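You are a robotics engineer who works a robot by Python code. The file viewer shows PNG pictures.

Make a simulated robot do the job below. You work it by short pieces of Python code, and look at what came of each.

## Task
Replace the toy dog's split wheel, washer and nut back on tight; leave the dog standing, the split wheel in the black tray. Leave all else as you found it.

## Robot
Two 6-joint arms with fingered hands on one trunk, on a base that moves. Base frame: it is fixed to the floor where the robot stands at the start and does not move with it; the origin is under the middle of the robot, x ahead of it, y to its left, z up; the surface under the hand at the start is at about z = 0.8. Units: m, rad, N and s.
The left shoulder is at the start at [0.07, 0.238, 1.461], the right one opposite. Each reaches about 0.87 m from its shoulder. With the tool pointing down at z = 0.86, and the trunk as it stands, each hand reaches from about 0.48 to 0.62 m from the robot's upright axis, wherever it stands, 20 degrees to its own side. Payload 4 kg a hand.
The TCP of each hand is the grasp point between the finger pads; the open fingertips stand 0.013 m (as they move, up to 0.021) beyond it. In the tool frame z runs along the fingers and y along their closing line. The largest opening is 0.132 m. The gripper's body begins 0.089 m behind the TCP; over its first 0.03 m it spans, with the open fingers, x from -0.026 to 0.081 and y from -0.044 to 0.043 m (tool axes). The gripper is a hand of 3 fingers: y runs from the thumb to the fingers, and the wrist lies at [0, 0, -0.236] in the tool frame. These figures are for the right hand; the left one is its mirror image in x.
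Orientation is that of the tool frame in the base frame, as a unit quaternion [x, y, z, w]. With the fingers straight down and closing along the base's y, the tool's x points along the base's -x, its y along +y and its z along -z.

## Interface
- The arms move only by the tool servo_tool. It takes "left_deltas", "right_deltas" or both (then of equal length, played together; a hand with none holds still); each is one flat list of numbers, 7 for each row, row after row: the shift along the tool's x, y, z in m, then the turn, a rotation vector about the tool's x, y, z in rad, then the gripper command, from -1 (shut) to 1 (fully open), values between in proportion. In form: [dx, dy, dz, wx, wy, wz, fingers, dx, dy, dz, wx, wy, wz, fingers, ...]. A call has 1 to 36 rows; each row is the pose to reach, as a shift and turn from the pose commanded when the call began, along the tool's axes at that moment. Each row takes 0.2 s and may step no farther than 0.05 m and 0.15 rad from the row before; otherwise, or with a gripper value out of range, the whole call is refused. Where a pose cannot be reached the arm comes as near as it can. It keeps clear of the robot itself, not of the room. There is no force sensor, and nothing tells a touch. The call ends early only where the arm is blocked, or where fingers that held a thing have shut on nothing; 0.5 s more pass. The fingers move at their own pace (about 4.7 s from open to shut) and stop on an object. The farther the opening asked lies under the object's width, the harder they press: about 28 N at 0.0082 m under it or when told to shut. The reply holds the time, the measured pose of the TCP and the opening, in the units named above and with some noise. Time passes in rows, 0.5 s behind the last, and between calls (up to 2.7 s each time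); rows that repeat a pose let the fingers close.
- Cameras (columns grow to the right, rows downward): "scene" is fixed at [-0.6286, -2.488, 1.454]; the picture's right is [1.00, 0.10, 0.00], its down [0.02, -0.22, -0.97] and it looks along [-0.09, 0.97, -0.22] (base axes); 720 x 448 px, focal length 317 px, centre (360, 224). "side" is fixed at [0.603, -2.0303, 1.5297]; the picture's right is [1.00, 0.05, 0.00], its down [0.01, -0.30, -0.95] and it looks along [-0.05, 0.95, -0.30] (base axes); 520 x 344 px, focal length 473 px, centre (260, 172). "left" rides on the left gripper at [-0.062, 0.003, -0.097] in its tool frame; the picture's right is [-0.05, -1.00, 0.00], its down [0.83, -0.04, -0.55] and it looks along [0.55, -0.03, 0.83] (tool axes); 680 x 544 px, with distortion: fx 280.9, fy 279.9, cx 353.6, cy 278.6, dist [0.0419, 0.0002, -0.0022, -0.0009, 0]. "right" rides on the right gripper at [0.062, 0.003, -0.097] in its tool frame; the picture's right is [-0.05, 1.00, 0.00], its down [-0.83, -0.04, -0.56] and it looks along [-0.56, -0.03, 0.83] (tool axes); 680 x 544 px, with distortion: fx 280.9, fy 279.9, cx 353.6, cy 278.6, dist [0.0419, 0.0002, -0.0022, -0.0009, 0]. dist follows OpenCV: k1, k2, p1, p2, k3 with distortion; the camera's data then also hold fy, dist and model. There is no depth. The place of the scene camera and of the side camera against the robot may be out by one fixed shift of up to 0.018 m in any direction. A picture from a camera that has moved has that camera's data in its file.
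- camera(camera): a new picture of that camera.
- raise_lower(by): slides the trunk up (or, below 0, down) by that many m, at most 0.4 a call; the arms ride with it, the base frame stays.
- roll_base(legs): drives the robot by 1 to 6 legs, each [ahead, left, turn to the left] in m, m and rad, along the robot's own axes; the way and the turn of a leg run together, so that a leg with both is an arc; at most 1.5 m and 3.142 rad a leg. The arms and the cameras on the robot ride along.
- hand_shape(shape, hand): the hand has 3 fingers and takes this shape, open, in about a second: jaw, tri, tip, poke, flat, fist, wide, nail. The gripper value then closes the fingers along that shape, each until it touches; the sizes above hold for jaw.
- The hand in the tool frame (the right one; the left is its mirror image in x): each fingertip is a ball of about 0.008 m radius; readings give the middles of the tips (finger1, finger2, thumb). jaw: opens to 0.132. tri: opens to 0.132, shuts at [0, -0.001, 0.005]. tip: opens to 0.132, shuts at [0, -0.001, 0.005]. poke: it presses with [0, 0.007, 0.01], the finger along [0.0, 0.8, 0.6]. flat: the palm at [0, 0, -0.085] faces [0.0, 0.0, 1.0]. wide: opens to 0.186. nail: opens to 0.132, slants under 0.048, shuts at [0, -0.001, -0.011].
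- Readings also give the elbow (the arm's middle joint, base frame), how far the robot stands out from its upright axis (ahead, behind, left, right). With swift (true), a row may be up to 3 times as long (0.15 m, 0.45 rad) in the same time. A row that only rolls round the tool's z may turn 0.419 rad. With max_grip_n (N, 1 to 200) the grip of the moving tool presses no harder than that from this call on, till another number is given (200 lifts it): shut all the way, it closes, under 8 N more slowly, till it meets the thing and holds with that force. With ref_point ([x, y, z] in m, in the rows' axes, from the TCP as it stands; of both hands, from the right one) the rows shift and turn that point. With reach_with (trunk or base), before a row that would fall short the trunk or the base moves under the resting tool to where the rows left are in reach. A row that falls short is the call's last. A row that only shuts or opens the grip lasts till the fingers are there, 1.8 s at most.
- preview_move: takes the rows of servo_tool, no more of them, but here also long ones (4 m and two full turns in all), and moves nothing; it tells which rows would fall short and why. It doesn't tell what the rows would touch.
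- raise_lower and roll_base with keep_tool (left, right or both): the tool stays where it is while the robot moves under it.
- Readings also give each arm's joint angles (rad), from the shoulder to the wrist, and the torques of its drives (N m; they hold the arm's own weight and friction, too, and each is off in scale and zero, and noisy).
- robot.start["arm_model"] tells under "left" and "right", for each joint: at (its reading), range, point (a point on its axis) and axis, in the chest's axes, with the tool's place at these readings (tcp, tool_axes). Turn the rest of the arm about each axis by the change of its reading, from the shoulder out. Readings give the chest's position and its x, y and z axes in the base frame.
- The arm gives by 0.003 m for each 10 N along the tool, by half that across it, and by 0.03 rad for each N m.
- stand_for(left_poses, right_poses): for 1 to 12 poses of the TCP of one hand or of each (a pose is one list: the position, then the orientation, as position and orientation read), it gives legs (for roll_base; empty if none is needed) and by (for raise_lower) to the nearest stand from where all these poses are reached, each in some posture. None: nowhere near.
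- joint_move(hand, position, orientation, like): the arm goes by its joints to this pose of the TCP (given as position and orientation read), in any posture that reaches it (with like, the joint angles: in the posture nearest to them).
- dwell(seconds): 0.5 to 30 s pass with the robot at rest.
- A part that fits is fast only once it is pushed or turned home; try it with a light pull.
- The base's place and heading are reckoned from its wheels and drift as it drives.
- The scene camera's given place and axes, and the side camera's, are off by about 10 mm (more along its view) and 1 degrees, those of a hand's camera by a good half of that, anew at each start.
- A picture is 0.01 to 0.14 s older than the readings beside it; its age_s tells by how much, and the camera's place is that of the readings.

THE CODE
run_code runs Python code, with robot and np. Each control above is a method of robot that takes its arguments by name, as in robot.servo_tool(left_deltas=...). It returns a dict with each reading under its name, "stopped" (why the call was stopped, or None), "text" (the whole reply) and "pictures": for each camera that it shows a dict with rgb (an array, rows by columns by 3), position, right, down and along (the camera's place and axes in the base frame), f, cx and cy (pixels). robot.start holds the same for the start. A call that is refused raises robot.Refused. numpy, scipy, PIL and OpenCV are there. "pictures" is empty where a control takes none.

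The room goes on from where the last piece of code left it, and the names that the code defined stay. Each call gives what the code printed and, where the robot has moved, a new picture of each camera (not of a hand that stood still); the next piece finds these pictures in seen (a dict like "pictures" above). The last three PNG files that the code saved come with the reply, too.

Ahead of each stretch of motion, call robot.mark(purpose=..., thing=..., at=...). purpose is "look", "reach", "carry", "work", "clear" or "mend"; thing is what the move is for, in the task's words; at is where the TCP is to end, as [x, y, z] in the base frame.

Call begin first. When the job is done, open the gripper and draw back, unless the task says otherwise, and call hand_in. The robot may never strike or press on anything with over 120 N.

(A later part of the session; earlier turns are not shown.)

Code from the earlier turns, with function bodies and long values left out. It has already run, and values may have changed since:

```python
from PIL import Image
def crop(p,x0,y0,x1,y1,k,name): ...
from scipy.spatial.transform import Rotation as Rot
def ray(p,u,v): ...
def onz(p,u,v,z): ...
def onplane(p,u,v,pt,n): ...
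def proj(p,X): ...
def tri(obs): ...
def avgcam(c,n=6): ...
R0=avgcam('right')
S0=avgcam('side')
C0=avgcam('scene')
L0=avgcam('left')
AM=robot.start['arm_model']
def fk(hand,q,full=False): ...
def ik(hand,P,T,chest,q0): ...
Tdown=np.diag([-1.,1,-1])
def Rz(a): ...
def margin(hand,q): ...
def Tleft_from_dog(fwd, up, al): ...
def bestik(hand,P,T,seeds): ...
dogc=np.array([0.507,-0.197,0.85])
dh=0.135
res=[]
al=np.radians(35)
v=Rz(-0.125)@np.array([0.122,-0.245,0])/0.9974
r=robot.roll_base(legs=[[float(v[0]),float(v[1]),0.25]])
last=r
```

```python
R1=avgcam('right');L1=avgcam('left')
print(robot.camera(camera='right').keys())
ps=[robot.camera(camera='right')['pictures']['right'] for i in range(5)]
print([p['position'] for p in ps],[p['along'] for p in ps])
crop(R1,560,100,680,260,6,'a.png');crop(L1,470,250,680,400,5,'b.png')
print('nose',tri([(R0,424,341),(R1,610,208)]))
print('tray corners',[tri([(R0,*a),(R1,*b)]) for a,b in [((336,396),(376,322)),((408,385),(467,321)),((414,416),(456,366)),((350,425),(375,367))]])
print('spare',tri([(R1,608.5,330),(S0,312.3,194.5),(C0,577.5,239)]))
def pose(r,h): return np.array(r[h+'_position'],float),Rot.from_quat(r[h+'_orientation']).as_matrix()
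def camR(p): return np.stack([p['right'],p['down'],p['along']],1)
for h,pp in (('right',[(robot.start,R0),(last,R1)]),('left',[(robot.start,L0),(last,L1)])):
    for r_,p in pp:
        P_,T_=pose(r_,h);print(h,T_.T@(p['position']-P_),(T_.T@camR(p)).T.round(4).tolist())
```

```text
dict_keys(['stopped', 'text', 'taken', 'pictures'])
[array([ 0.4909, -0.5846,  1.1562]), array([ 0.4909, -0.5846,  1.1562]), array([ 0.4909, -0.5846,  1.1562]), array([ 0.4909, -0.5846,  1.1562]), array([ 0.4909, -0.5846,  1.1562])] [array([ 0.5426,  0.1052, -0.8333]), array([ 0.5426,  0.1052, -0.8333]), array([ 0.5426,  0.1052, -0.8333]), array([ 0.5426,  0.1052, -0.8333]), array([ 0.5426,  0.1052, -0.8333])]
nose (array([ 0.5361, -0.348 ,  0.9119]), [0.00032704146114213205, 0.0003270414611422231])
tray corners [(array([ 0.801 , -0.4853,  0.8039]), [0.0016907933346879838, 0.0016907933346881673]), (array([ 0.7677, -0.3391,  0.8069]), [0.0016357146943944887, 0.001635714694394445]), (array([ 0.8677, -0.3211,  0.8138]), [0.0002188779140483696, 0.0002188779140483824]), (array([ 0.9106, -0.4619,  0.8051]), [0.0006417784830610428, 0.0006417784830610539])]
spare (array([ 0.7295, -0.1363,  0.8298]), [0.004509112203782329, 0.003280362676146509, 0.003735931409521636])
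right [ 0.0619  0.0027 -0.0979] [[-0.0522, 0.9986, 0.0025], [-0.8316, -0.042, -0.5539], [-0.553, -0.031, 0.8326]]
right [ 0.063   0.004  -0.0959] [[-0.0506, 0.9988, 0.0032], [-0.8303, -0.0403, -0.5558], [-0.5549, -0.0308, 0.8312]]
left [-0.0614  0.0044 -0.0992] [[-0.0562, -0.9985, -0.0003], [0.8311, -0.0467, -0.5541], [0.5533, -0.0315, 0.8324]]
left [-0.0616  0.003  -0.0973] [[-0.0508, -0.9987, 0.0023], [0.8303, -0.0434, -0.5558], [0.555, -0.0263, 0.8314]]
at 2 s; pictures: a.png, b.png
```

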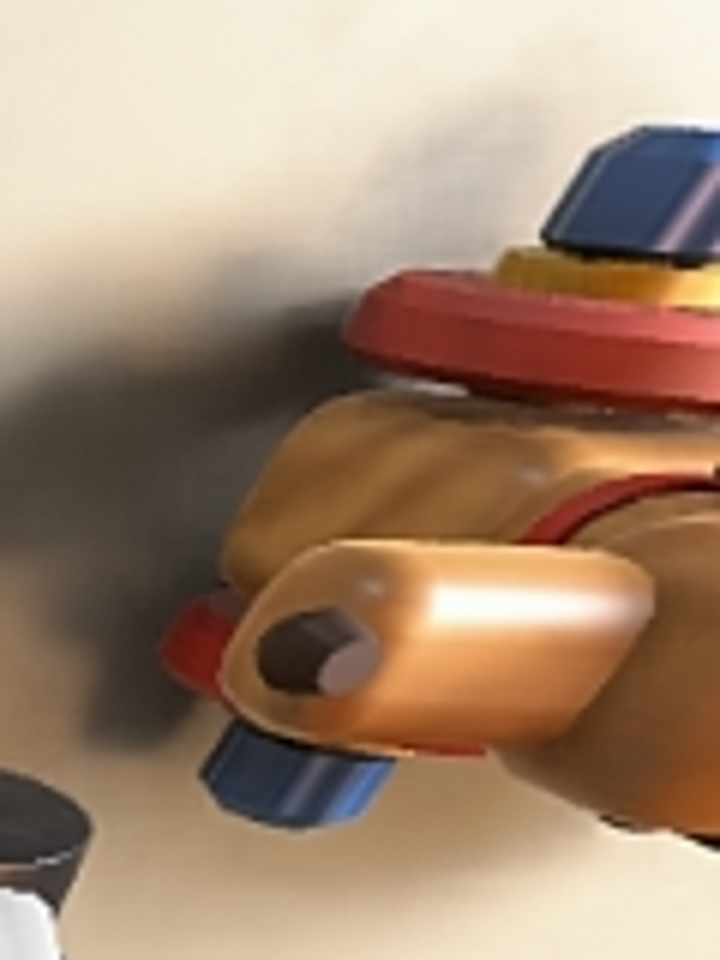

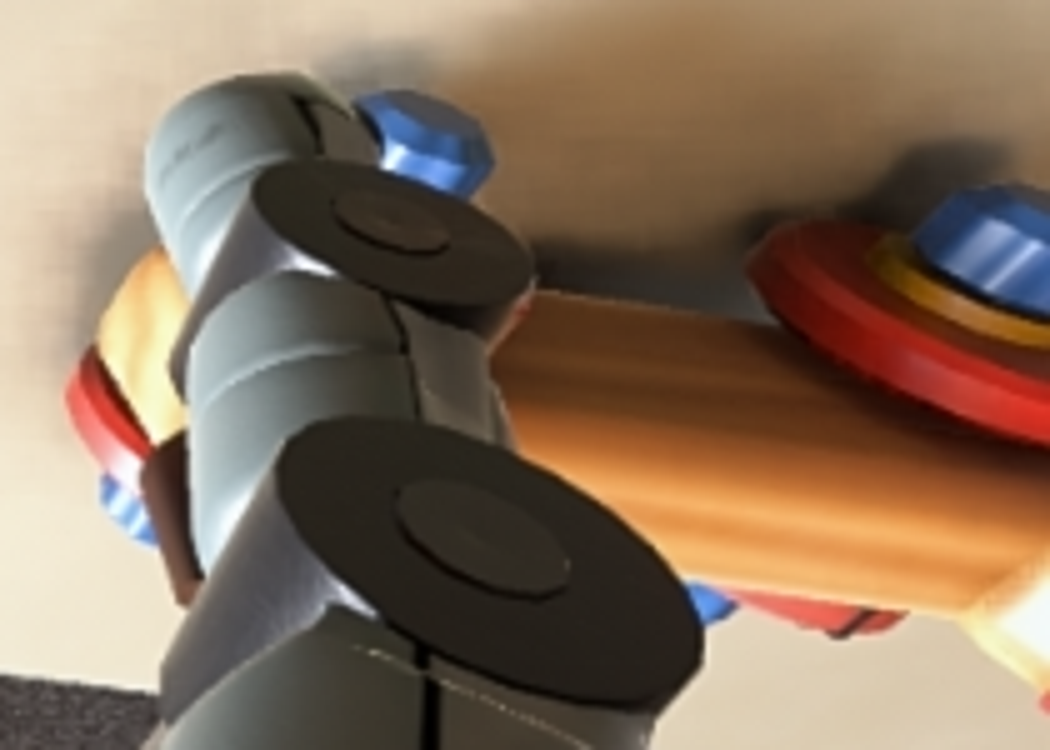

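```python
from scipy.spatial.transform import Slerp
from scipy.interpolate import PchipInterpolator
HB=0.242;BASE=np.array([0.1242,-0.2441,0]);RB=Rz(HB)
def W(x,y,z): return BASE+RB@np.array([x,y,z])
def Rel(P): return RB.T@(np.array(P)-BASE)
cmd={h:[pose(last,h)[0],RB@Tdown,0.132] for h in ('left','right')}
LOG=[]
def g_of(w): return float(np.clip(2*w/0.132-1,-1,1))
def path(h,wps,v=0.03,w=0.13,wz=0.38,n=None,ease=True):
    # wps: list of (P,T,opening); smooth path through them from the commanded pose
    Ps=[cmd[h][0]];Ts=[cmd[h][1]];Gs=[cmd[h][2]];ts=[0]
    for wp in wps:
        P_,T_,G_=wp[:3];vv=wp[3] if len(wp)>3 else v
        P_=Ps[-1] if P_ is None else np.array(P_,float);T_=Ts[-1] if T_ is None else T_;G_=Gs[-1] if G_ is None else G_
        a=np.linalg.norm(Rot.from_matrix(Ts[-1].T@T_).as_rotvec())
        ts.append(ts[-1]+max(np.linalg.norm(P_-Ps[-1])/vv,a/w,0.5));Ps.append(P_);Ts.append(T_);Gs.append(G_)
    N=n or max(1,int(np.ceil(ts[-1])))
    tt=np.linspace(0,ts[-1],N+1)[1:];tt[-1]=ts[-1]
    Pi=PchipInterpolator(ts,np.array(Ps))(tt);Ti=Slerp(ts,Rot.from_matrix(Ts))(tt).as_matrix();Gi=np.interp(tt,ts,Gs)
    return list(zip(Pi,Ti,Gi))
def rows(h,pl):
    P0,T0,_=cmd[h];out=[]
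    for P_,T_,G_ in pl:
        out+=list(T0.T@(P_-P0))+list(Rot.from_matrix(T0.T@T_).as_rotvec())+[g_of(G_)]
    return [float(x) for x in out]
def prev(left=None,right=None):
    kw={h+'_deltas':rows(h,pl) for h,pl in (('left',left),('right',right)) if pl}
    print(robot.preview_move(**kw)['text'])
def report(r,hs=('left','right')):
    print('t',r['clock'],'stopped',r['stopped'],'chest z',r['chest position'][2])
    extra=[l for l in r['text'].split('\n') if not l.startswith(('clock','left_','right_','trunk travel','robot x','stands','chest'))]
    if extra: print(extra)
    for h in hs:
        P_,T_=pose(r,h)
        print(h,P_,'err mm',((P_-cmd[h][0])*1000).round(1),'rot',Rot.from_matrix(T_@cmd[h][1].T).as_rotvec().round(3),'open',r[h+'_opening'],'q',r[h+'_joint angles'],'tau',r[h+'_joint torques'],'tips',r[h+'_fingertips'])
def go(left=None,right=None,quiet=False,**kw):
    global last
    for h,pl in (('left',left),('right',right)):
        if pl: kw[h+'_deltas']=rows(h,pl)
    r=robot.servo_tool(**kw)
    for h,pl in (('left',left),('right',right)):
        if pl: cmd[h]=[np.array(pl[-1][0]),np.array(pl[-1][1]),float(pl[-1][2])]
    last=r;LOG.append(({h:[np.copy(x) for x in cmd[h]] for h in cmd},r))
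    if not quiet: report(r)
    return r
AL=np.radians(35);dh=0.135;dogc=np.array([0.511,-0.197,0.850])
TG=Tleft_from_dog(Rz(dh)@[0,-1,0],np.array([0,0,1.]),AL)
pl=path('left',[(dogc-0.20*TG[:,2]+[0.015,0.02,-0.02],Slerp([0,1],Rot.from_matrix([cmd['left'][1],TG]))(0.9).as_matrix(),0.08),(dogc-0.135*TG[:,2],TG,0.075)])
print(len(pl));prev(left=pl)
```

```text
15
left hand would fall short: row 14, 15 (row 14: the arm would meet the robot's body; short by 0.003 m and 0.017 rad; no clear posture reaches the last pose from here; it does with the base -0.071 m ahead and -0.071 to the left; it does with the tool turned by [-0.157, -0.175, 0.105] rad about the base axes; with reach_with the robot looks for a place from which the rows are in reach)
left fingertips at the last pose, as now bent (base frame): [[0.573, -0.122, 0.963], [0.571, -0.102, 0.949], [0.424, -0.131, 0.957]]
at 2 s; pictures: scene, side
```

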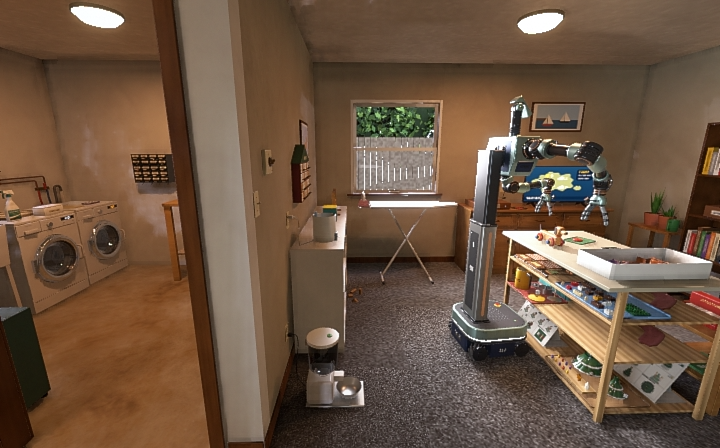

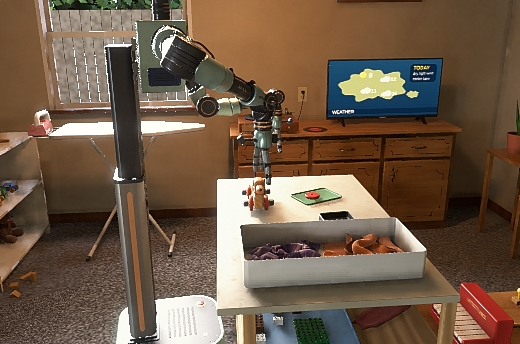

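```python
CH=np.array([0.1242,-0.2441,1.465])
def pv(h,poses):
    return robot.preview_move(**{h+'_deltas':rows(h,[(P_,T_,cmd[h][2]) for P_,T_ in poses])})['text'].split('\n')[0]
def qpose(h,q,ch=None):
    p,t=fk(h,q);return (CH if ch is None else ch)+RB@p,RB@Rot.from_matrix(t).as_matrix()
qq=np.array(last['left_joint angles'])
for P_,T_,_ in pl:
    qq,e=ik('left',RB.T@(P_-CH),RB.T@T_,np.zeros(3),qq)
    print(qq,round(e,4))
import time;t0=time.time()
for q1 in (-0.2,0,0.15,0.3,0.5,0.8,1.1):
    out=[]
    for q2 in (-0.1,-0.2,-0.3,-0.39):
        t=pv('left',[qpose('left',[q1,q2,0,1.0,0,-1.3,1.0])])
        out.append('ok' if 'short' not in t else t[t.find('(')+1:][:70])
    print(q1,out,round(time.time()-t0))
```

```text
[ 0.3706  0.0097  0.      1.4251  0.0471 -1.7672  1.4622] 0.0
[ 0.3212  0.0201  0.      1.5041  0.0997 -1.7705  1.3573] 0.0
[ 0.2759  0.0285  0.      1.5716  0.1532 -1.7705  1.2548] 0.0
[ 0.2345  0.0341  0.      1.6288  0.206  -1.7684  1.1534] 0.0
[ 0.1967  0.0362  0.      1.6766  0.2567 -1.7652  1.0516] 0.0
[ 0.1627  0.0342  0.      1.7157  0.3039 -1.7619  0.9484] 0.0
[ 0.1323  0.0276  0.      1.7466  0.3467 -1.7598  0.8428] 0.0
[ 0.1058  0.0158  0.      1.7699  0.3841 -1.7598  0.7344] 0.0
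[ 0.0831 -0.0012  0.      1.786   0.4153 -1.7627  0.623 ] 0.0
[ 0.0643 -0.0234  0.      1.7953  0.4397 -1.7693  0.5086] 0.0
[ 0.0494 -0.0506  0.      1.7981  0.457  -1.7798  0.3915] 0.0
[ 0.0381 -0.0823  0.      1.795   0.4669 -1.794   0.2721] 0.0
[ 0.0267 -0.1224  0.      1.7881  0.4597 -1.807   0.162 ] 0.0
[ 0.0043 -0.1813  0.      1.7528  0.4167 -1.7811  0.0581] 0.0
[-0.0154 -0.2398  0.      1.6936  0.3718 -1.7357 -0.0509] 0.0
-0.2 ['ok', "row 1: the arm would meet the robot's body; short by 0.099 m and 0.157", "row 1: the arm would meet the robot's body; short by 0.261 m and 0.401", "row 1: the arm would meet the robot's body; short by 0.339 m and 0.541"] 1
0 ['ok', "row 1: the arm would meet the robot's body; short by 0.057 m and 0.105", "row 1: the arm would meet the robot's body; short by 0.2 m and 0.367 r", "row 1: the arm would meet the robot's body; short by 0.273 m and 0.489"] 2
0.15 ['ok', "row 1: the arm would meet the robot's body; short by 0.048 m and 0.105", "row 1: the arm would meet the robot's body; short by 0.166 m and 0.367", "row 1: the arm would meet the robot's body; short by 0.231 m and 0.506"] 3
0.3 ['ok', "row 1: the arm would meet the robot's body; short by 0.047 m and 0.157", "row 1: the arm would meet the robot's body; short by 0.136 m and 0.384", "row 1: the arm would meet the robot's body; short by 0.198 m and 0.489"] 3
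0.5 ['ok', 'ok', "row 1: the arm would meet the robot's body; short by 0.099 m and 0.349", "row 1: the arm would meet the robot's body; short by 0.172 m and 0.506"] 4
0.8 ['ok', 'ok', 'ok', "row 1: the arm would meet the robot's body; short by 0.202 m and 0.541"] 4
1.1 ['ok', 'ok', 'ok', "row 1: the arm would meet the robot's body; short by 0.302 m and 0.698"] 5
at 2 s; pictures: scene, side
```

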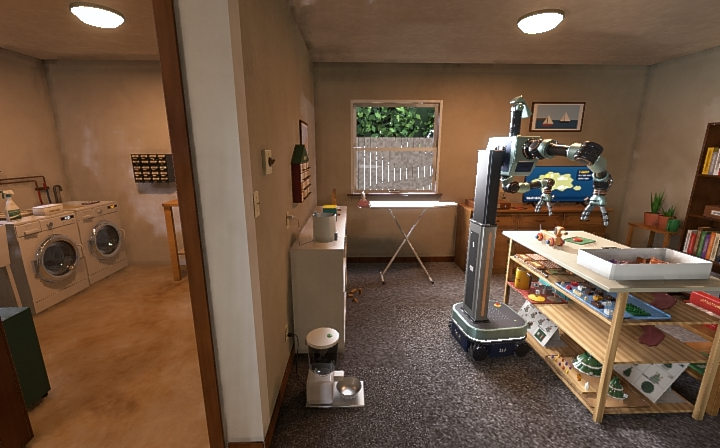

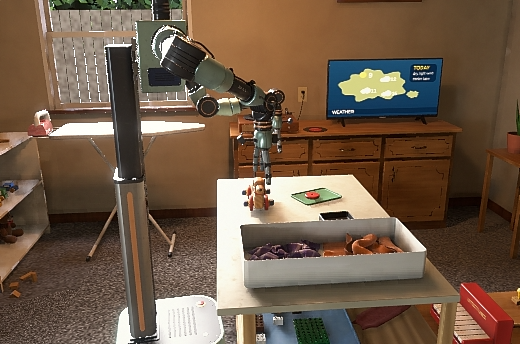

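```python
lim={}
for q1 in (-0.2,0,0.15,0.3,0.45,0.6,0.8,1.0,1.2):
    lo,hi=-0.40,-0.08
    for i in range(5):
        mid=(lo+hi)/2
        t=pv('left',[qpose('left',[q1,0,0,1.0,0,-1.3,1.0]),qpose('left',[q1,mid,0,1.0,0,-1.3,1.0])])
        if 'short' in t: lo=mid
        else: hi=mid
    lim[q1]=hi
print(lim)
print(pv('left',[qpose('left',[0.3,0,0,1.0,0,-1.3,1.0])]))
for X in [(0.42,-0.30,1.0),(0.42,-0.22,1.0),(0.42,-0.18,0.97),(0.42,-0.15,0.97),(0.5,-0.15,0.97),(0.5,-0.12,0.97),(0.6,-0.1,0.99),(0.6,-0.07,0.99),(0.6,-0.04,0.99)]:
    print(X,pv('right',[(W(*X),RB@Tdown)]))
```

```text
{-0.2: -0.16999999999999998, 0: -0.18, 0.15: -0.16999999999999998, 0.3: -0.16999999999999998, 0.45: -0.21000000000000002, 0.6: -0.25, 0.8: -0.31000000000000005, 1.0: -0.35, 1.2: -0.38}
every row is in reach
(0.42, -0.3, 1.0) every row is in reach
(0.42, -0.22, 1.0) every row is in reach
(0.42, -0.18, 0.97) right hand would fall short: row 1 (row 1: the arm would meet the robot's body; short by 0.014 m and 0.0 rad; no clear posture reaches the last pose from here; it does with the base 0.071 m ahead and 0.071 to the left; it does with the tool turned by [0.14, 0.227, 0.0] rad about the base axes; with reach_with the robot looks for a place from which the rows are in reach)
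(0.42, -0.15, 0.97) right hand would fall short: row 1 (row 1: the arm would meet the robot's body; short by 0.051 m and 0.0 rad; no clear posture reaches the last pose from here; it does with the base 0.071 m ahead and 0.071 to the left; it does with the tool turned by [0.14, 0.227, 0.0] rad about the base axes; with reach_with the robot looks for a place from which the rows are in reach)
(0.5, -0.15, 0.97) right hand would fall short: row 1 (row 1: the arm would meet the robot's body; short by 0.038 m and 0.0 rad; no clear posture reaches the last pose from here; it does with the base 0.071 m ahead and 0.071 to the left; it does with the tool turned by [-0.07, 0.262, 0.0] rad about the base axes; with reach_with the robot looks for a place from which the rows are in reach)
(0.5, -0.12, 0.97) right hand would fall short: row 1 (row 1: the arm would meet the robot's body; short by 0.077 m and 0.0 rad; no clear posture reaches the last pose from here; it does with the base 0.071 m ahead and 0.071 to the left; it does with the tool turned by [0.14, 0.227, 0.0] rad about the base axes; with reach_with the robot looks for a place from which the rows are in reach)
(0.6, -0.1, 0.99) every row is in reach
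(0.6, -0.07, 0.99) right hand would fall short: row 1 (row 1: joint 5 at its end (1 is at the shoulder); short by 0.297 m and 0.0 rad; no clear posture reaches the last pose from here; it does with the base 0.0 m ahead and 0.1 to the left; with reach_with the robot looks for a place from which the rows are in reach)
(0.6, -0.04, 0.99) right hand would fall short: row 1 (row 1: joint 5 at its end (1 is at the shoulder); short by 0.329 m and 0.017 rad; no clear posture reaches the last pose from here; it does with the base 0.0 m ahead and 0.1 to the left; with reach_with the robot looks for a place from which the rows are in reach)
at 2 s; pictures: scene, side
```

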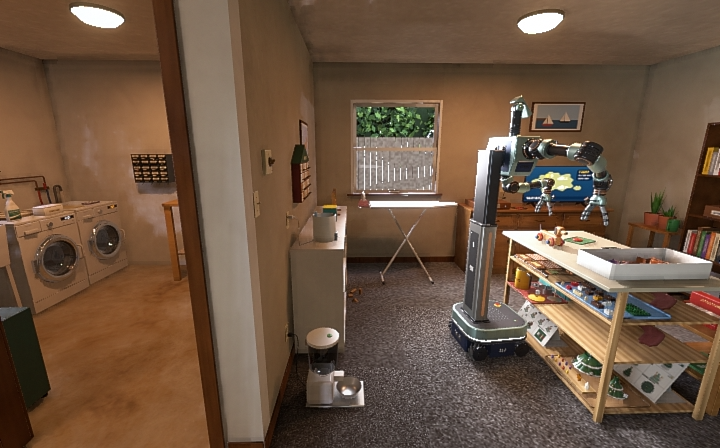

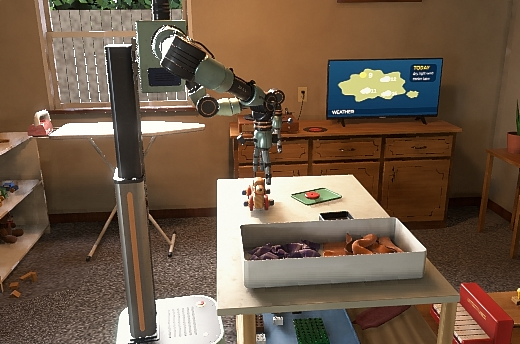

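```python
def margin(hand,q):
    rg=np.array(AM[hand]['range']);rg[1,0]=np.interp(q[0],[0.3,0.45,0.6,0.8,1.0,1.2],[-0.17,-0.21,-0.25,-0.31,-0.35,-0.38]);rg[3,0]=0.40
    m=np.minimum(q-rg[:,0],rg[:,1]-q);m[2]=9;m[6]=9
    return round(float(m.min()),3),int(m.argmin())
def workpose(x,lat,zm,hd,tr,tb,al=AL):
    Rt=Rot.from_rotvec(np.radians([tr,-tb,0])).as_matrix()
    f=Rt@Rz(np.radians(hd))@[1,0,0];u=Rt@Rz(np.radians(hd))@[0,1,0]
    ax=np.array([x,lat,zm]);return ax-0.06*f+0.015*u,Tleft_from_dog(f,u,al),ax,Rt
t0=time.time()
for tr,tb in [(0,0),(10,0),(15,0),(12,10),(20,0),(20,10)]:
  res=[]
  for x in (0.40,0.44,0.48):
    for lat in (-0.10,-0.125,-0.15,-0.175,-0.20):
      for zm in (0.89,):
        for hd in (-10,-25,-40):
          P,T,ax,Rt=workpose(x,lat,zm,hd,tr,tb)
          for hi in (1.43,1.465):
            ms=[bestik('left',P-[0,0,cz],T,[[0.2,-0.2,0,0.8,1.3,-1.3,0.5]]) for cz in (hi,1.30)]
            ms+=[bestik('right',ax+Rt@[0,0,0.095]-[0,0,hi],Rt@Tdown,[[0.4,0,0,1.3,0,-1.7,-1.5]])]
            res.append((round(float(min(m[1][0] for m in ms)),3),x,lat,zm,hd,hi,[(round(float(m[1][0]),2),m[1][1]) for m in ms],ms[0][0].round(2)))
  res.sort(key=lambda r:-r[0]);print(tr,tb,round(time.time()-t0))
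  for r in res[:3]:print('  ',r)
```

```text
0 0 3
   (-0.005, 0.48, -0.1, 0.89, -25, 1.43, [(0.06, 1), (0.0, 1), (-0.0, -1)], array([ 0.28, -0.11,  0.  ,  0.52,  1.64, -1.35,  0.79]))
   (-0.008, 0.44, -0.125, 0.89, -40, 1.43, [(-0.01, -1), (-0.01, 1), (-0.0, -1)], array([ 0.49, -0.12,  0.  ,  0.19,  1.48, -1.49,  0.69]))
   (-0.016, 0.44, -0.1, 0.89, -25, 1.465, [(-0.0, -1), (-0.02, 1), (-0.01, -1)], array([ 0.37, -0.11,  0.  ,  0.19,  1.7 , -1.37,  0.53]))
10 0 6
   (-0.023, 0.48, -0.125, 0.89, -40, 1.43, [(0.04, 3), (-0.02, 1), (-0.0, 1)], array([ 0.46, -0.13,  0.  ,  0.44,  1.32, -1.41,  0.94]))
   (-0.023, 0.48, -0.125, 0.89, -40, 1.465, [(-0.02, -1), (-0.02, 1), (0.01, 1)], array([ 0.55, -0.13,  0.  ,  0.19,  1.36, -1.34,  0.78]))
   (-0.048, 0.44, -0.125, 0.89, -40, 1.43, [(0.02, 1), (-0.05, 1), (-0.04, 1)], array([ 0.23, -0.15,  0.  ,  0.8 ,  1.27, -1.46,  1.07]))
15 0 9
   (0.01, 0.48, -0.1, 0.89, -40, 1.43, [(0.07, 1), (0.01, 1), (0.01, 1)], array([ 0.33, -0.11,  0.  ,  0.76,  1.22, -1.45,  1.13]))
   (-0.011, 0.44, -0.1, 0.89, -40, 1.465, [(0.06, 1), (-0.01, 1), (-0.0, 1)], array([ 0.26, -0.11,  0.  ,  0.73,  1.23, -1.42,  1.03]))
   (-0.02, 0.44, -0.1, 0.89, -40, 1.43, [(0.05, 1), (-0.01, 1), (-0.02, 1)], array([ 0.16, -0.12,  0.  ,  0.99,  1.19, -1.48,  1.19]))
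12 10 11
   (-0.004, 0.44, -0.2, 0.89, -40, 1.465, [(-0.0, -1), (-0.0, -1), (0.31, 1)], array([ 0.5 , -0.25,  0.  ,  0.19,  1.31, -1.19,  0.6 ]))
   (-0.017, 0.48, -0.2, 0.89, -25, 1.465, [(-0.0, -1), (-0.02, -1), (0.29, 1)], array([ 0.44, -0.27,  0.  ,  0.19,  1.57, -1.04,  0.43]))
   (-0.034, 0.48, -0.125, 0.89, -40, 1.43, [(0.05, 1), (-0.03, 1), (-0.0, 1)], array([ 0.39, -0.14,  0.  ,  0.59,  1.26, -1.39,  0.85]))
20 0 14
   (-0.007, 0.48, -0.2, 0.89, -40, 1.465, [(-0.0, -1), (-0.01, -1), (0.24, 5)], array([ 0.6 , -0.27,  0.  ,  0.19,  1.18, -1.14,  0.93]))
   (-0.019, 0.48, -0.1, 0.89, -40, 1.43, [(0.04, 1), (-0.02, 1), (0.1, 1)], array([ 0.27, -0.13,  0.  ,  0.92,  1.1 , -1.45,  1.25]))
   (-0.019, 0.48, -0.1, 0.89, -40, 1.465, [(0.07, 1), (-0.02, 1), (0.1, 1)], array([ 0.37, -0.12,  0.  ,  0.64,  1.15, -1.38,  1.09]))
20 10 16
   (-0.021, 0.48, -0.1, 0.89, -40, 1.43, [(0.04, 1), (-0.02, 1), (0.08, 1)], array([ 0.24, -0.13,  0.  ,  0.95,  1.1 , -1.42,  1.08]))
   (-0.021, 0.48, -0.1, 0.89, -40, 1.465, [(0.06, 1), (-0.02, 1), (0.09, 1)], array([ 0.34, -0.12,  0.  ,  0.68,  1.15, -1.35,  0.92]))
   (-0.049, 0.44, -0.1, 0.89, -40, 1.43, [(0.02, 1), (-0.05, 1), (0.06, 1)], array([ 0.1 , -0.15,  0.  ,  1.14,  1.07, -1.45,  1.12]))
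at 2 s; pictures: none, as the robot has not moved
```

```python
from scipy.optimize import minimize
def evalwp(p,tilt,both=True):
    x,lat,zm,hd,dr,hi=p
    P,T,ax,Rt=workpose(x,lat,zm,hd*300,tilt*np.cos(dr*5),tilt*np.sin(dr*5))
    ms=[bestik('left',P-[0,0,cz],T,[[0.2,-0.1,0,1.0,1.0,-1.3,1.0]]) for cz in ((hi,1.30) if both else (hi,))]
    ms+=[bestik('right',ax+Rt@[0,0,d]-[0,0,hi],Rt@Tdown,[[0.4,0,0,1.3,0,-1.7,-1.5]]) for d in (0.03,0.10)]
    return [m[1][0] if m[1][1]>=0 else -0.3+m[1][0] for m in ms],ms
t0=time.time()
for both,xm in ((True,0.42),(True,0.6),(False,0.6)):
  for tilt in (15,25,35):
    r_=minimize(lambda p:-min(evalwp(p,tilt,both)[0]),[0.41,-0.09,0.90,-0.1,0.0,1.46],method='Nelder-Mead',bounds=[(0.3,xm),(-0.3,0.1),(0.89,1.0),(-0.3,0.1),(-0.3,0.3),(1.3,1.49)],options=dict(maxfev=350,initial_simplex=np.array([0.41,-0.09,0.90,-0.1,0.0,1.46])+np.r_[np.zeros((1,6)),np.diag([-0.04,0.03,0.02,0.04,0.04,-0.03])]))
    m,ms=evalwp(r_.x,tilt,both)
    print(both,xm,tilt,(r_.x*[1,1,1,300,5*57.3,1]).round(3),[k[1] for k in ms],round(time.time()-t0))
```

```text
True 0.42 15 [  0.417  -0.107   0.905 -52.058   2.28    1.476] [(-0.007, 3), (-0.023, 1), (-0.022, 1), (0.004, 1)] 7
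True 0.42 25 [  0.375  -0.071   0.891 -52.065 -14.029   1.487] [(0.077, 1), (0.006, 1), (0.006, 1), (0.073, 1)] 12
True 0.42 35 [  0.414  -0.036   0.908 -44.371  -5.88    1.418] [(0.06, 1), (0.014, 1), (0.013, 1), (0.077, 5)] 18
True 0.6 15 [  0.6    -0.056   1.    -27.538 -39.527   1.478] [(0.174, 1), (0.126, 1), (0.127, 1), (0.146, 1)] 25
True 0.6 25 [  0.513  -0.116   0.898 -62.685  33.125   1.35 ] [(0.076, 3), (0.076, 1), (0.076, 1), (0.077, 5)] 33
True 0.6 35 [  0.593  -0.052   0.905 -49.029   1.4     1.355] [(0.208, 3), (0.187, 1), (0.186, 1), (0.187, 5)] 39
False 0.6 15 [  0.599  -0.106   0.91  -31.687   6.704   1.391] [(0.127, 1), (0.129, 1), (0.128, 5)] 44
False 0.6 25 [  0.596  -0.086   0.949 -26.233  24.736   1.49 ] [(0.111, 1), (0.11, 1), (0.147, 1)] 49
False 0.6 35 [  0.526  -0.072   0.934 -54.044   8.084   1.466] [(0.138, 1), (0.14, 1), (0.244, 1)] 54
at 2 s; pictures: none, as the robot has not moved
```

```python
t0=time.time()
for cz in (1.33,1.36):
  for tilt in (0,8,15):
    x0=np.array([0.64,-0.09,0.90,-0.1,0.1])
    r_=minimize(lambda p:-min(evalwp(np.r_[p,cz],tilt,False)[0]),x0,method='Nelder-Mead',bounds=[(0.3,0.72),(-0.3,0.1),(0.89,1.0),(-0.3,0.1),(-0.3,0.4)],options=dict(maxfev=300,initial_simplex=x0+np.r_[np.zeros((1,5)),np.diag([-0.03,0.03,0.02,0.04,0.04])]))
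    m,ms=evalwp(np.r_[r_.x,cz],tilt,False)
    print(cz,tilt,(r_.x*[1,1,1,300,5*57.3]).round(3),[k[1] for k in ms],ms[0][0].round(2),ms[1][0].round(2),round(time.time()-t0))
for st in [(0.098,-0.05,0.242),(0.10,-0.07,0.242)]:
  for cz in (1.33,1.36):
    b=np.array([st[0],st[1],cz]);Rb=Rz(st[2])
    print(st,cz,[((Rb.T@(np.array(X)-b)).round(3),bestik('right',Rb.T@(np.array(X)-b),Tdown,[[0.4,0,0,1.3,0,-1.7,-1.5]])[1]) for X in [(0.735,-0.13,0.815),(0.735,-0.13,0.95),(0.795,-0.385,0.815),(0.795,-0.385,0.9)]])
for sh in (0.09,0.11,0.13):
  for cz in (1.465,1.40,1.35):
    b=np.array([0.1242+0.12*sh,-0.2441-sh,cz])
    print(sh,cz,[bestik('left',RB.T@(dogc-b-k*TG[:,2]+[0,0,u]),RB.T@TG,[[0.2,-0.2,0,1.2,0,-1.5,0]])[1] for k,u in ((0,0),(0.13,0),(0.03,0.02))])
```

```text
1.33 0 [  0.674  -0.105   0.964 -22.9    14.082] [(0.148, 1), (0.149, 3), (0.15, 5)] [ 0.67 -0.12  0.    0.55  1.58 -1.27  1.21] [ 1.13 -0.22  0.    0.55 -0.09 -1.69 -1.38] 5
1.33 8 [  0.662  -0.097   0.917 -23.159  19.831] [(0.148, 3), (0.148, 1), (0.15, 5)] [ 0.64 -0.11  0.    0.55  1.47 -1.23  1.14] [ 0.92 -0.19  0.    0.79  0.01 -1.66 -1.42] 9
1.33 15 [  0.688  -0.073   0.921 -22.463  18.465] [(0.19, 3), (0.19, 1), (0.205, 1)] [ 0.68 -0.09  0.    0.59  1.36 -1.22  1.2 ] [ 1.03 -0.16  0.    0.6   0.15 -1.52 -1.43] 13
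1.36 0 [  0.675  -0.107   0.998 -23.139  14.924] [(0.146, 1), (0.147, 3), (0.147, 5)] [ 0.68 -0.13  0.    0.56  1.57 -1.27  1.23] [ 1.14 -0.22  0.    0.55 -0.09 -1.7  -1.39] 18
1.36 8 [  0.647  -0.1     0.929 -23.825  16.21 ] [(0.136, 3), (0.135, 1), (0.134, 5)] [ 0.62 -0.12  0.    0.54  1.47 -1.24  1.11] [ 0.85 -0.18  0.    0.88  0.01 -1.68 -1.43] 22
1.36 15 [  0.674  -0.07    0.924 -22.066  11.881] [(0.179, 1), (0.181, 1), (0.195, 1)] [ 0.64 -0.08  0.    0.59  1.37 -1.2   1.19] [ 0.98 -0.17  0.    0.59  0.16 -1.5  -1.44] 26
(0.098, -0.05, 0.242) 1.33 [(array([ 0.599, -0.23 , -0.515]), (0.253, 1)), (array([ 0.599, -0.23 , -0.38 ]), (0.063, 5)), (array([ 0.596, -0.492, -0.515]), (np.float64(-0.008718209177666584), -1)), (array([ 0.596, -0.492, -0.43 ]), (0.296, 3))]
(0.098, -0.05, 0.242) 1.36 [(array([ 0.599, -0.23 , -0.545]), (0.262, 1)), (array([ 0.599, -0.23 , -0.41 ]), (0.142, 5)), (array([ 0.596, -0.492, -0.545]), (np.float64(-0.019717834955600453), -1)), (array([ 0.596, -0.492, -0.46 ]), (0.153, 3))]
(0.1, -0.07, 0.242) 1.33 [(array([ 0.602, -0.21 , -0.515]), (0.222, 1)), (array([ 0.602, -0.21 , -0.38 ]), (0.073, 5)), (array([ 0.599, -0.472, -0.515]), (np.float64(-0.0044520305687530464), -1)), (array([ 0.599, -0.472, -0.43 ]), (0.36, 3))]
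(0.1, -0.07, 0.242) 1.36 [(array([ 0.602, -0.21 , -0.545]), (0.234, 1)), (array([ 0.602, -0.21 , -0.41 ]), (0.151, 5)), (array([ 0.599, -0.472, -0.545]), (np.float64(-0.015499059994848283), -1)), (array([ 0.599, -0.472, -0.46 ]), (0.237, 3))]
0.09 1.465 [(0.031, 1), (0.211, 1), (0.055, 1)]
0.09 1.4 [(-0.001, 1), (0.12, 5), (0.029, 1)]
0.09 1.35 [(-0.03, 1), (0.002, 5), (0.005, 1)]
0.11 1.465 [(0.077, 1), (0.273, 1), (0.108, 1)]
0.11 1.4 [(0.055, 1), (0.138, 5), (0.093, 1)]
0.11 1.35 [(0.036, 1), (0.029, 5), (0.081, 1)]
0.13 1.465 [(0.122, 1), (0.295, 5), (0.16, 1)]
0.13 1.4 [(0.112, 1), (0.158, 5), (0.158, 1)]
0.13 1.35 [(0.102, 1), (0.059, 5), (0.138, 5)]
at 2 s; pictures: none, as the robot has not moved
```

```python
def base_update(r):
    global HB,BASE,RB,CH,last
    last=r
    rel={h:(RB.T@(cmd[h][0]-CH),RB.T@cmd[h][1]) for h in cmd}
    ca=np.array(r['chest axes'])
    HB=0.5*(r['robot x, y, heading'][2]+np.arctan2(ca[0,1],ca[0,0]));RB=Rz(HB)
    est=[np.array(r['chest position'])]+[pose(r,h)[0]-RB@rel[h][0] for h in cmd]
    CH=np.mean(est,0);BASE=np.array([CH[0],CH[1],0])
    for h in cmd: cmd[h][0]=CH+RB@rel[h][0];cmd[h][1]=RB@rel[h][1]
    print('base',r['robot x, y, heading'],CH);report(r)
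robot.mark(purpose='reach',thing='toy dog',at=[float(x) for x in dogc])
r=robot.roll_base(legs=[[-0.016,-0.115,0]]);base_update(r)
L2=robot.camera(camera='left')['pictures']['left']
pl=path('left',[(dogc-0.19*TG[:,2]+[0.025,0.0,-0.025],Slerp([0,1],Rot.from_matrix([cmd['left'][1],TG]))(0.8).as_matrix(),0.085),(dogc-0.135*TG[:,2],TG,0.075)])
print(len(pl));prev(left=pl+[(dogc,TG,0.075)])
```

```text
base [0.1328, -0.3545, 0.241] [ 0.1354 -0.3579  1.4653]
t 4.3 stopped None chest z 1.4658
left [0.6056 0.0028 0.9766] err mm [0.3 0.  0.8] rot [ 0.002  0.002 -0.001] open 0.1318 q [0.417, 0.0, 0.0, 1.339, -0.002, -1.756, 1.571] tau [14.73, -1.0, 0.24, 6.18, 0.01, -0.01, -0.07] tips [[-0.0117, 0.0743, 0.0054], [0.0115, 0.0739, 0.0052], [-0.0001, -0.0747, 0.0039]]
right [ 0.5638 -0.6862  1.0592] err mm [ 0.3  1.1 -1.2] rot [ 0.004  0.002 -0.001] open 0.132 q [-0.546, 1.548, 0.0, 2.11, 1.251, -1.119, -0.963] tau [5.65, 9.52, 0.64, 1.94, -0.15, -0.13, -0.04] tips [[0.0124, 0.0735, 0.0057], [-0.0118, 0.0742, 0.0047], [-0.0002, -0.0749, 0.0031]]
14
every row is in reach
left fingertips at the last pose, as now bent (base frame): [[0.584, -0.198, 0.852], [0.582, -0.179, 0.838], [0.435, -0.208, 0.846]]
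at 4 s; pictures: scene, right, left, side
```

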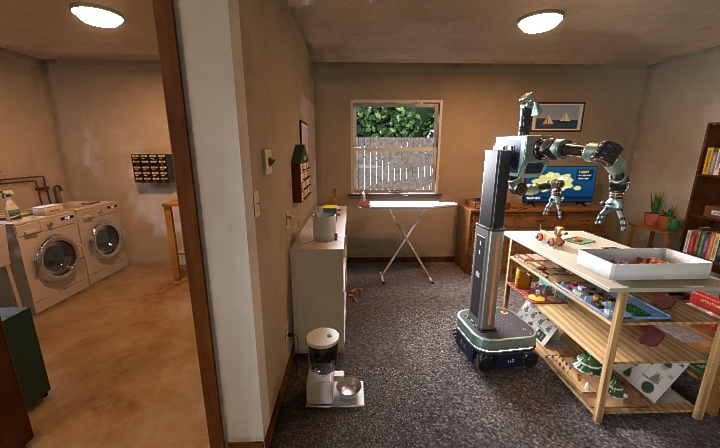

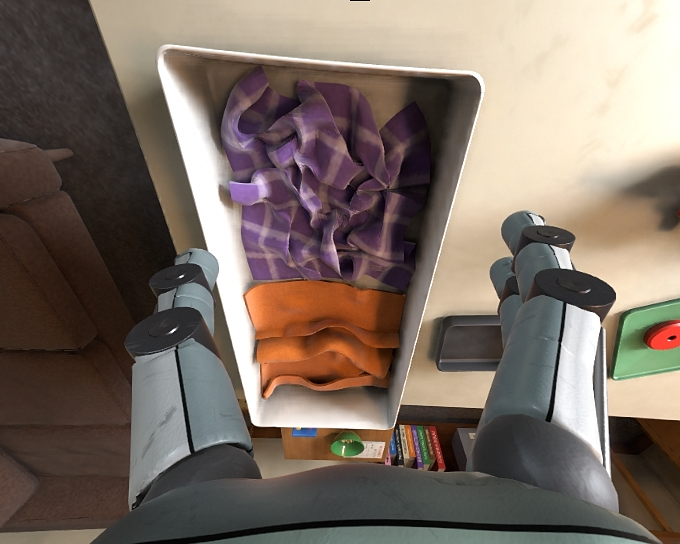

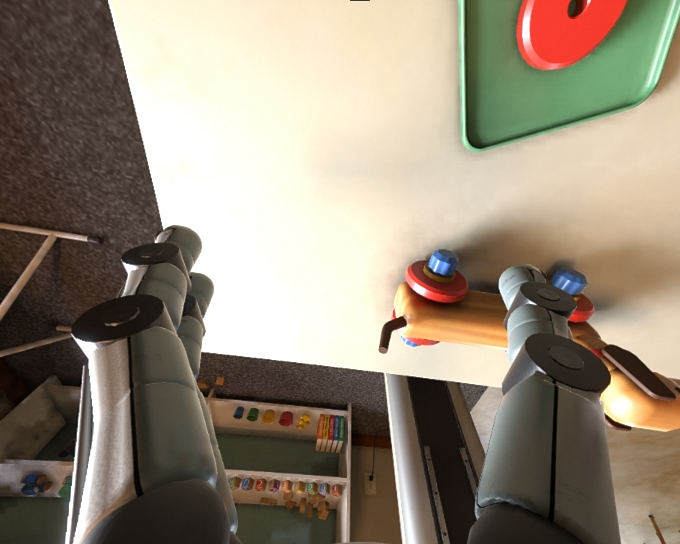

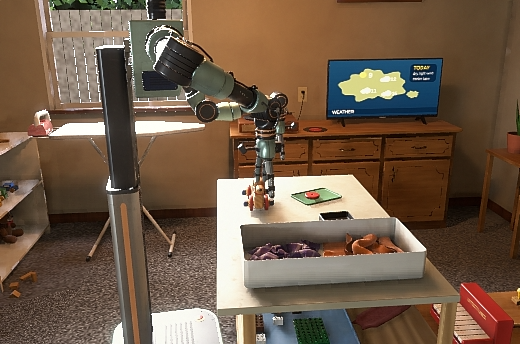

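```python
R2=seen['right']
tt=tri([(L1,507.5,369.5),(L2,383,351)]);print('tail',tt)
print('far rear nut',tri([(L1,556,274),(L2,444,255)]),'green corner',tri([(L1,590,172),(L2,466,150)]))
assert tt[0][2]<0.935
r=go(left=pl)
```

```text
tail (array([ 0.4909, -0.0582,  0.9052]), [3.6455055307595874e-05, 3.64550553076479e-05])
far rear nut (array([ 0.5628, -0.1007,  0.8343]), [0.00019019678246515442, 0.00019019678246510636]) green corner (array([ 0.6502, -0.0859,  0.8032]), [0.0008813173195368289, 0.0008813173195367666])
t 8.3 stopped None chest z 1.4645
["left joints allow a turn about the tool's z of: [2.967, -2.967]"]
left [ 0.4984 -0.1186  0.9595] err mm [-2.2  1.7 -1.1] rot [ 0.005 -0.     0.   ] open 0.075 q [0.026, 0.124, 0.0, 1.66, 0.735, -1.717, -0.012] tau [7.9, 0.33, 0.25, 6.32, 0.58, -0.02, -0.07] tips [[-0.0124, 0.045, 0.0054], [0.0117, 0.0449, 0.0055], [-0.0003, -0.0457, 0.0039]]
right [ 0.5628 -0.6855  1.0592] err mm [-0.7  1.8 -1.2] rot [ 0.002  0.002 -0.001] open 0.132 q [-0.548, 1.55, 0.0, 2.108, 1.253, -1.117, -0.965] tau [5.04, 9.33, 0.2, 1.65, -0.09, -0.02, -0.09] tips [[0.0124, 0.0735, 0.0057], [-0.0118, 0.0742, 0.0047], [-0.0002, -0.0749, 0.0031]]
at 8 s; pictures: scene, left, side
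```

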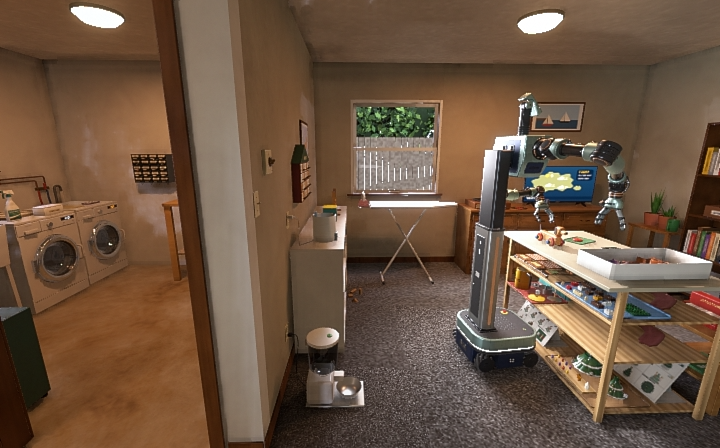

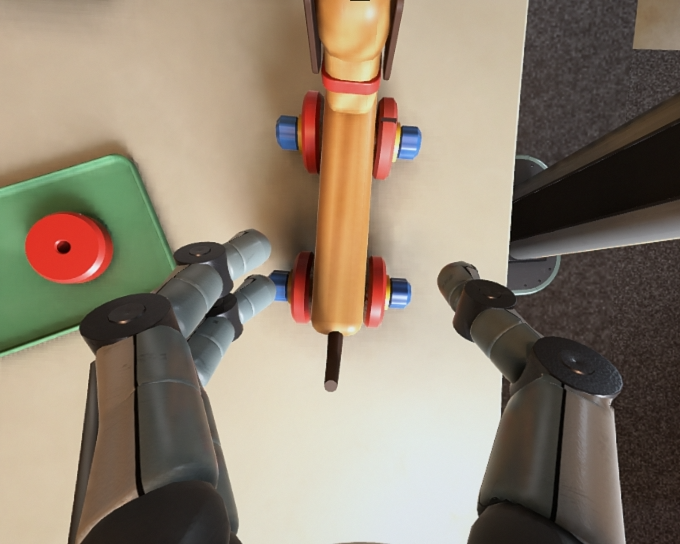

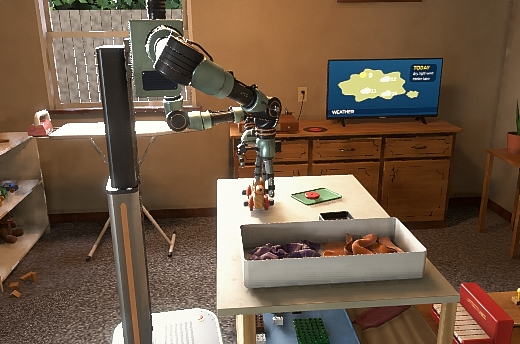

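```python
L3=seen['left']
from PIL import ImageDraw
def crop(p,x0,y0,x1,y1,k,name,pts=None,lines=None,grid=10,gamma=1.0):
    a=p['rgb'] if isinstance(p,dict) else p
    if gamma!=1: a=(255*(a/255.)**gamma).astype(np.uint8)
    im=Image.fromarray(a).crop((x0,y0,x1,y1)).resize((int((x1-x0)*k),int((y1-y0)*k)),Image.BICUBIC)
    d=ImageDraw.Draw(im);f=lambda u,v:((u-x0+0.5)*k,(v-y0+0.5)*k)
    if grid:
        for u in range(-(-x0//grid)*grid,x1,grid): X,_=f(u,0);d.line([(X,0),(X,8)],fill=(0,255,0));d.text((X+2,8),str(u),fill=(0,255,0))
        for v in range(-(-y0//grid)*grid,y1,grid): _,Y=f(0,v);d.line([(0,Y),(8,Y)],fill=(0,255,0));d.text((10,Y-5),str(v),fill=(0,255,0))
    for u,v in (pts if pts is not None else []):
        X,Y=f(u,v);d.line([(X-5,Y),(X+5,Y)],fill=(0,255,255));d.line([(X,Y-5),(X,Y+5)],fill=(0,255,255))
    for L in (lines or []): d.line([f(*q) for q in L],fill=(0,255,255))
    im.save(name)
crop(L3,265,50,435,190,7,'a.png');crop(L3,265,235,435,345,7,'b.png');crop(L2,370,235,510,360,8,'c.png')
print('tail',tri([(L1,507.5,369.5),(L2,383,351),(L3,331,386)]))
print('far rear nut',tri([(L1,556,274),(L2,444,255),(L3,269,285)]))
print('far front nut',tri([(L2,570,274.5),(L3,276,131.5)]))
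print('spare hole',tri([(L2,578,6),(L3,63.5,247)]))
for n_,uv in dict(FR=(421,143.5),FL=(276,131.5),RR=(411,294),RL=(269,285)).items(): print(n_,onz(L3,*uv,0.833))
```

```text
tail (array([ 0.497 , -0.0542,  0.9105]), [0.0021211652936002382, 0.0014213574994648825, 0.0013550108970926161])
far rear nut (array([ 0.5631, -0.1011,  0.8343]), [0.0003483095030540496, 0.0005718002952851722, 0.0008588939913210321])
far front nut (array([ 0.579 , -0.228 ,  0.8367]), [0.0012003412893061291, 0.0012003412893062037])
spare hole (array([ 0.7414, -0.1031,  0.8194]), [0.001298317523251935, 0.0012983175232519845])
FR [ 0.4578 -0.2451  0.833 ]
FL [ 0.5811 -0.2309  0.833 ]
RR [ 0.4431 -0.1154  0.833 ]
RL [ 0.5641 -0.1015  0.833 ]
at 8 s; pictures: a.png, b.png, c.png
```

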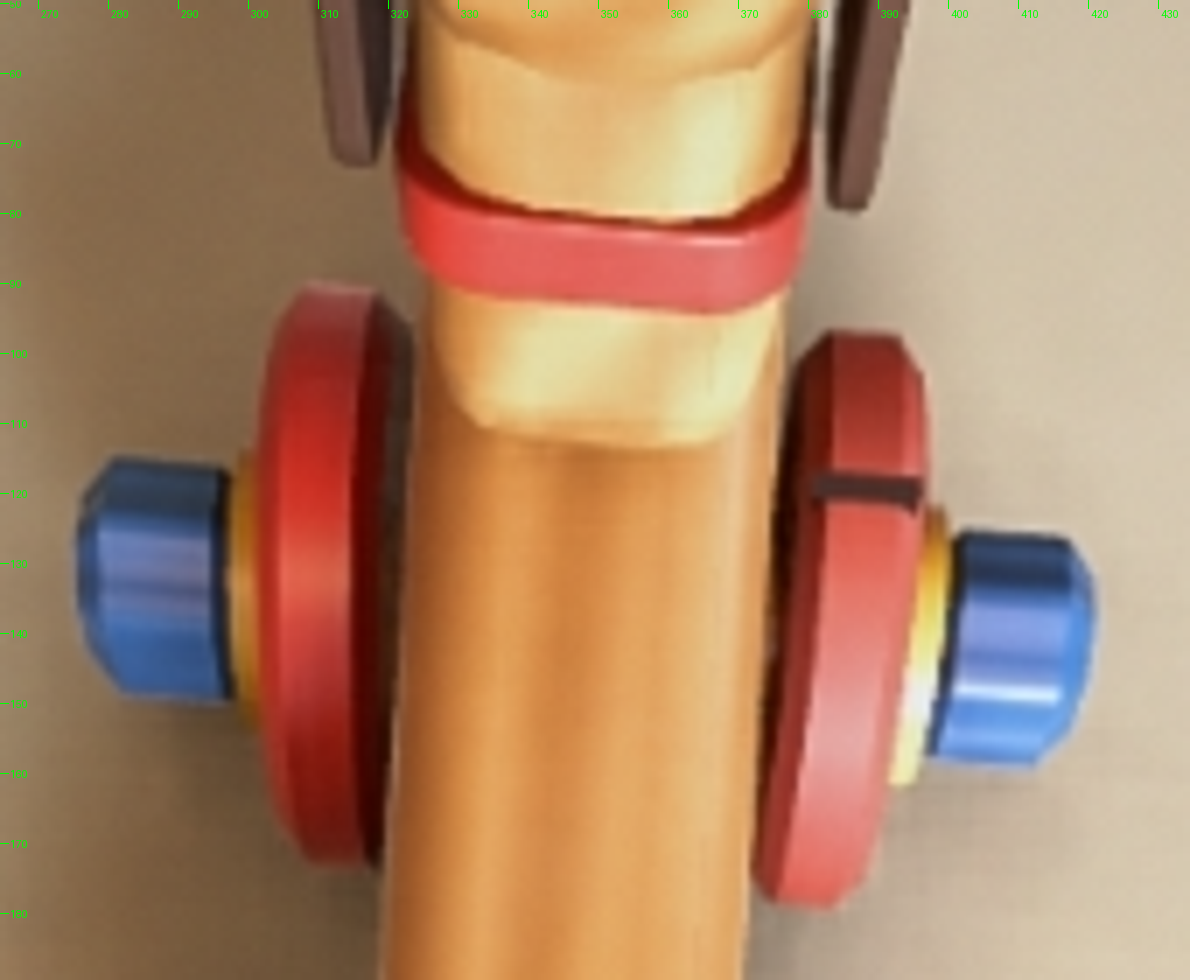

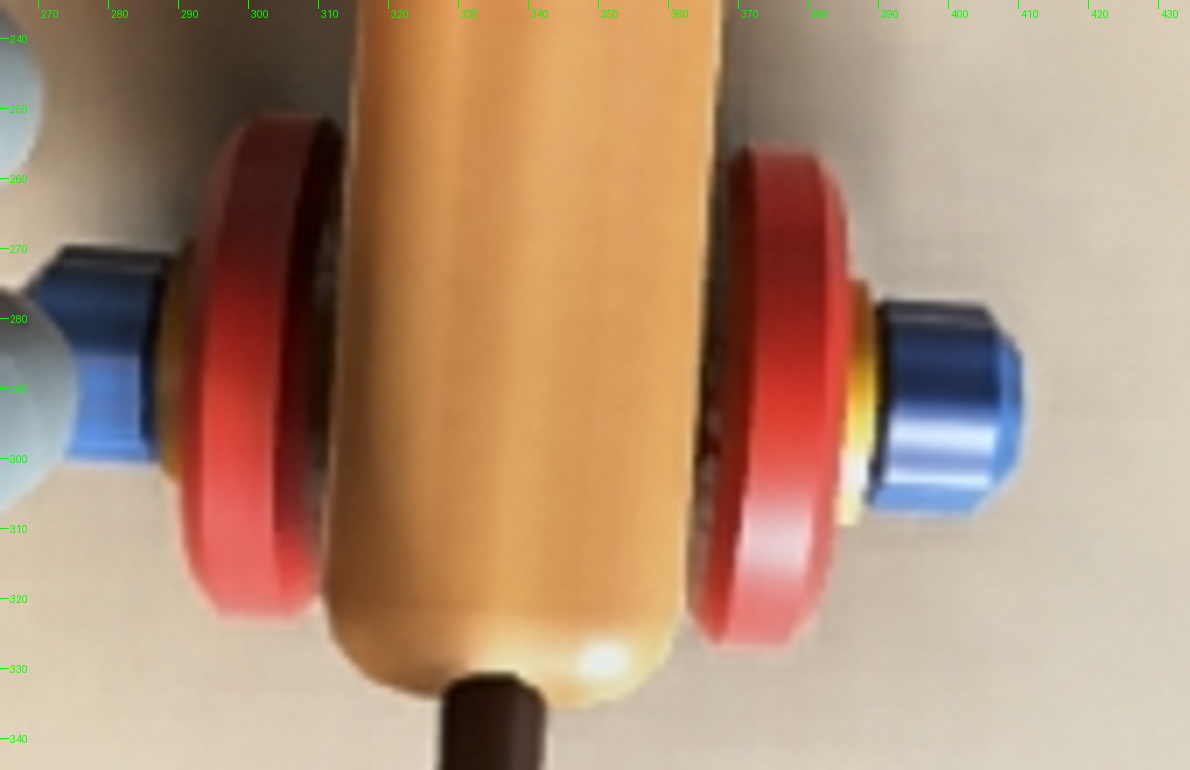

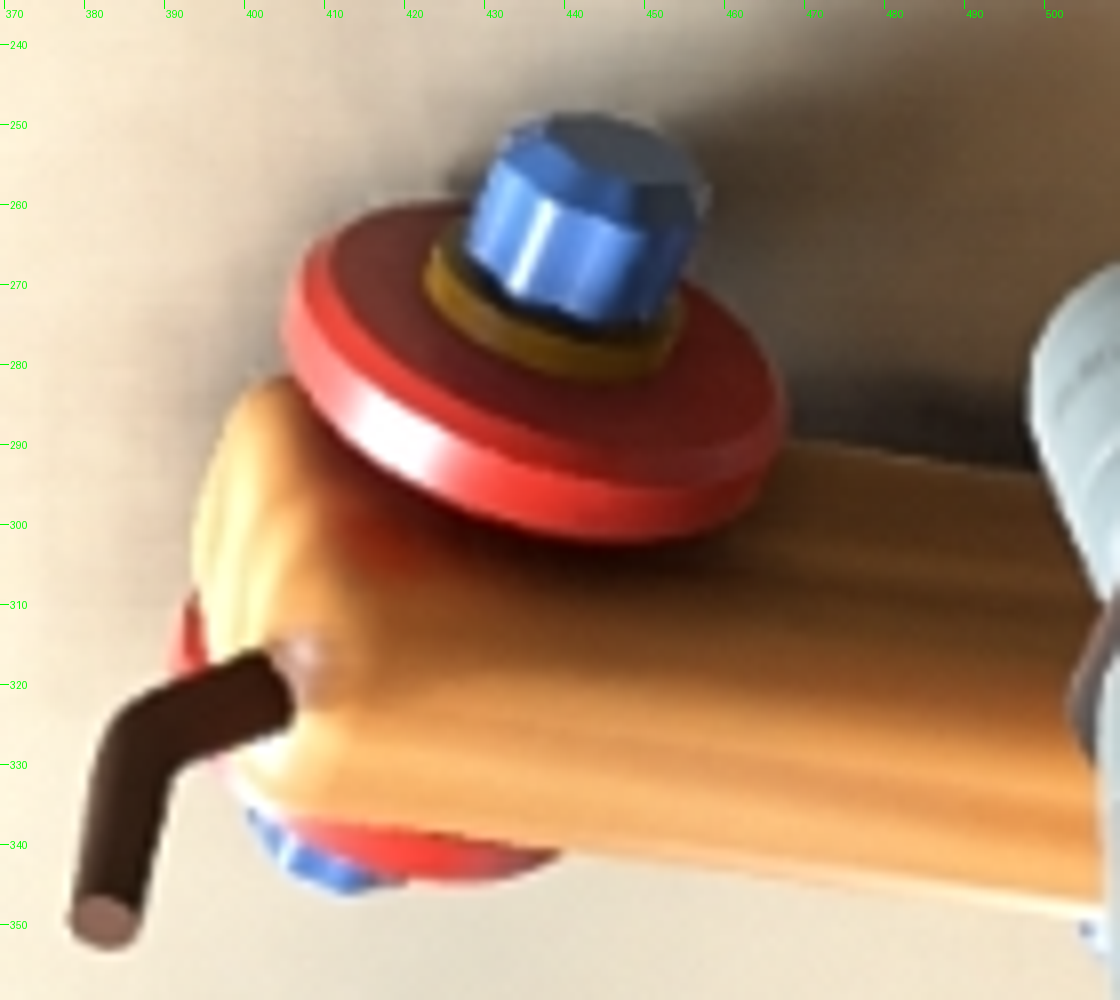

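```python
def mkcam(h):
    Rs=[];ts=[]
    for r_,p in ([(robot.start,R0)] if h=='right' else [(robot.start,L0),(last,L3)]):
        P_,T_=pose(r_,h);Rs.append(T_.T@camR(p))
    return Rs
CAMN={'right':(np.array([0.062,0.003,-0.097]),Rot.from_matrix(np.array([[-0.052,0.9986,0.002],[-0.831,-0.0425,-0.555],[-0.554,-0.030,0.832]]).T).as_matrix()),
      'left':(np.array([-0.062,0.003,-0.097]),Rot.from_matrix(np.array([[-0.052,-0.9986,0.001],[0.831,-0.044,-0.555],[0.554,-0.029,0.832]]).T).as_matrix())}
CAM=dict(CAMN)
def campic(h,P,T,rgb=None,cam=None):
    t,R=cam or CAM[h];Rw=T@R
    return dict(position=P+T@t,right=Rw[:,0],down=Rw[:,1],along=Rw[:,2],f=280.9,fy=279.9,cx=353.6,cy=278.6,dist=np.array([0.0419,0.0002,-0.0022,-0.0009,0]),rgb=rgb)
def toolpic(h,rgb=None,cam=None): return campic(h,np.zeros(3),np.eye(3),rgb,cam)
def circ(c,n,r,N=60):
    n=np.array(n,float)/np.linalg.norm(n);a=np.cross(n,[1,0,0] if abs(n[0])<0.9 else [0,1,0]);a/=np.linalg.norm(a);b=np.cross(n,a)
    t=np.linspace(0,2*np.pi,N+1);return np.array(c)+r*(np.outer(np.cos(t),a)+np.outer(np.sin(t),b))
def balls(p,cs,r=0.008): return [proj(p,circ(c,np.array(c)-p['position'],r)) for c in cs]
p=toolpic('left',L3['rgb']);crop(p,190,200,520,350,3.5,'a.png',lines=balls(p,last['left_fingertips']),grid=20)
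p=toolpic('left',L2['rgb']);crop(p,130,200,580,350,2.6,'b.png',lines=balls(p,robot.start['left_fingertips']),grid=20)
p=toolpic('right',R2['rgb']);crop(p,130,190,580,340,2.6,'c.png',lines=balls(p,last['right_fingertips']),grid=20)
```

```text
at 8 s; pictures: a.png, b.png, c.png
```

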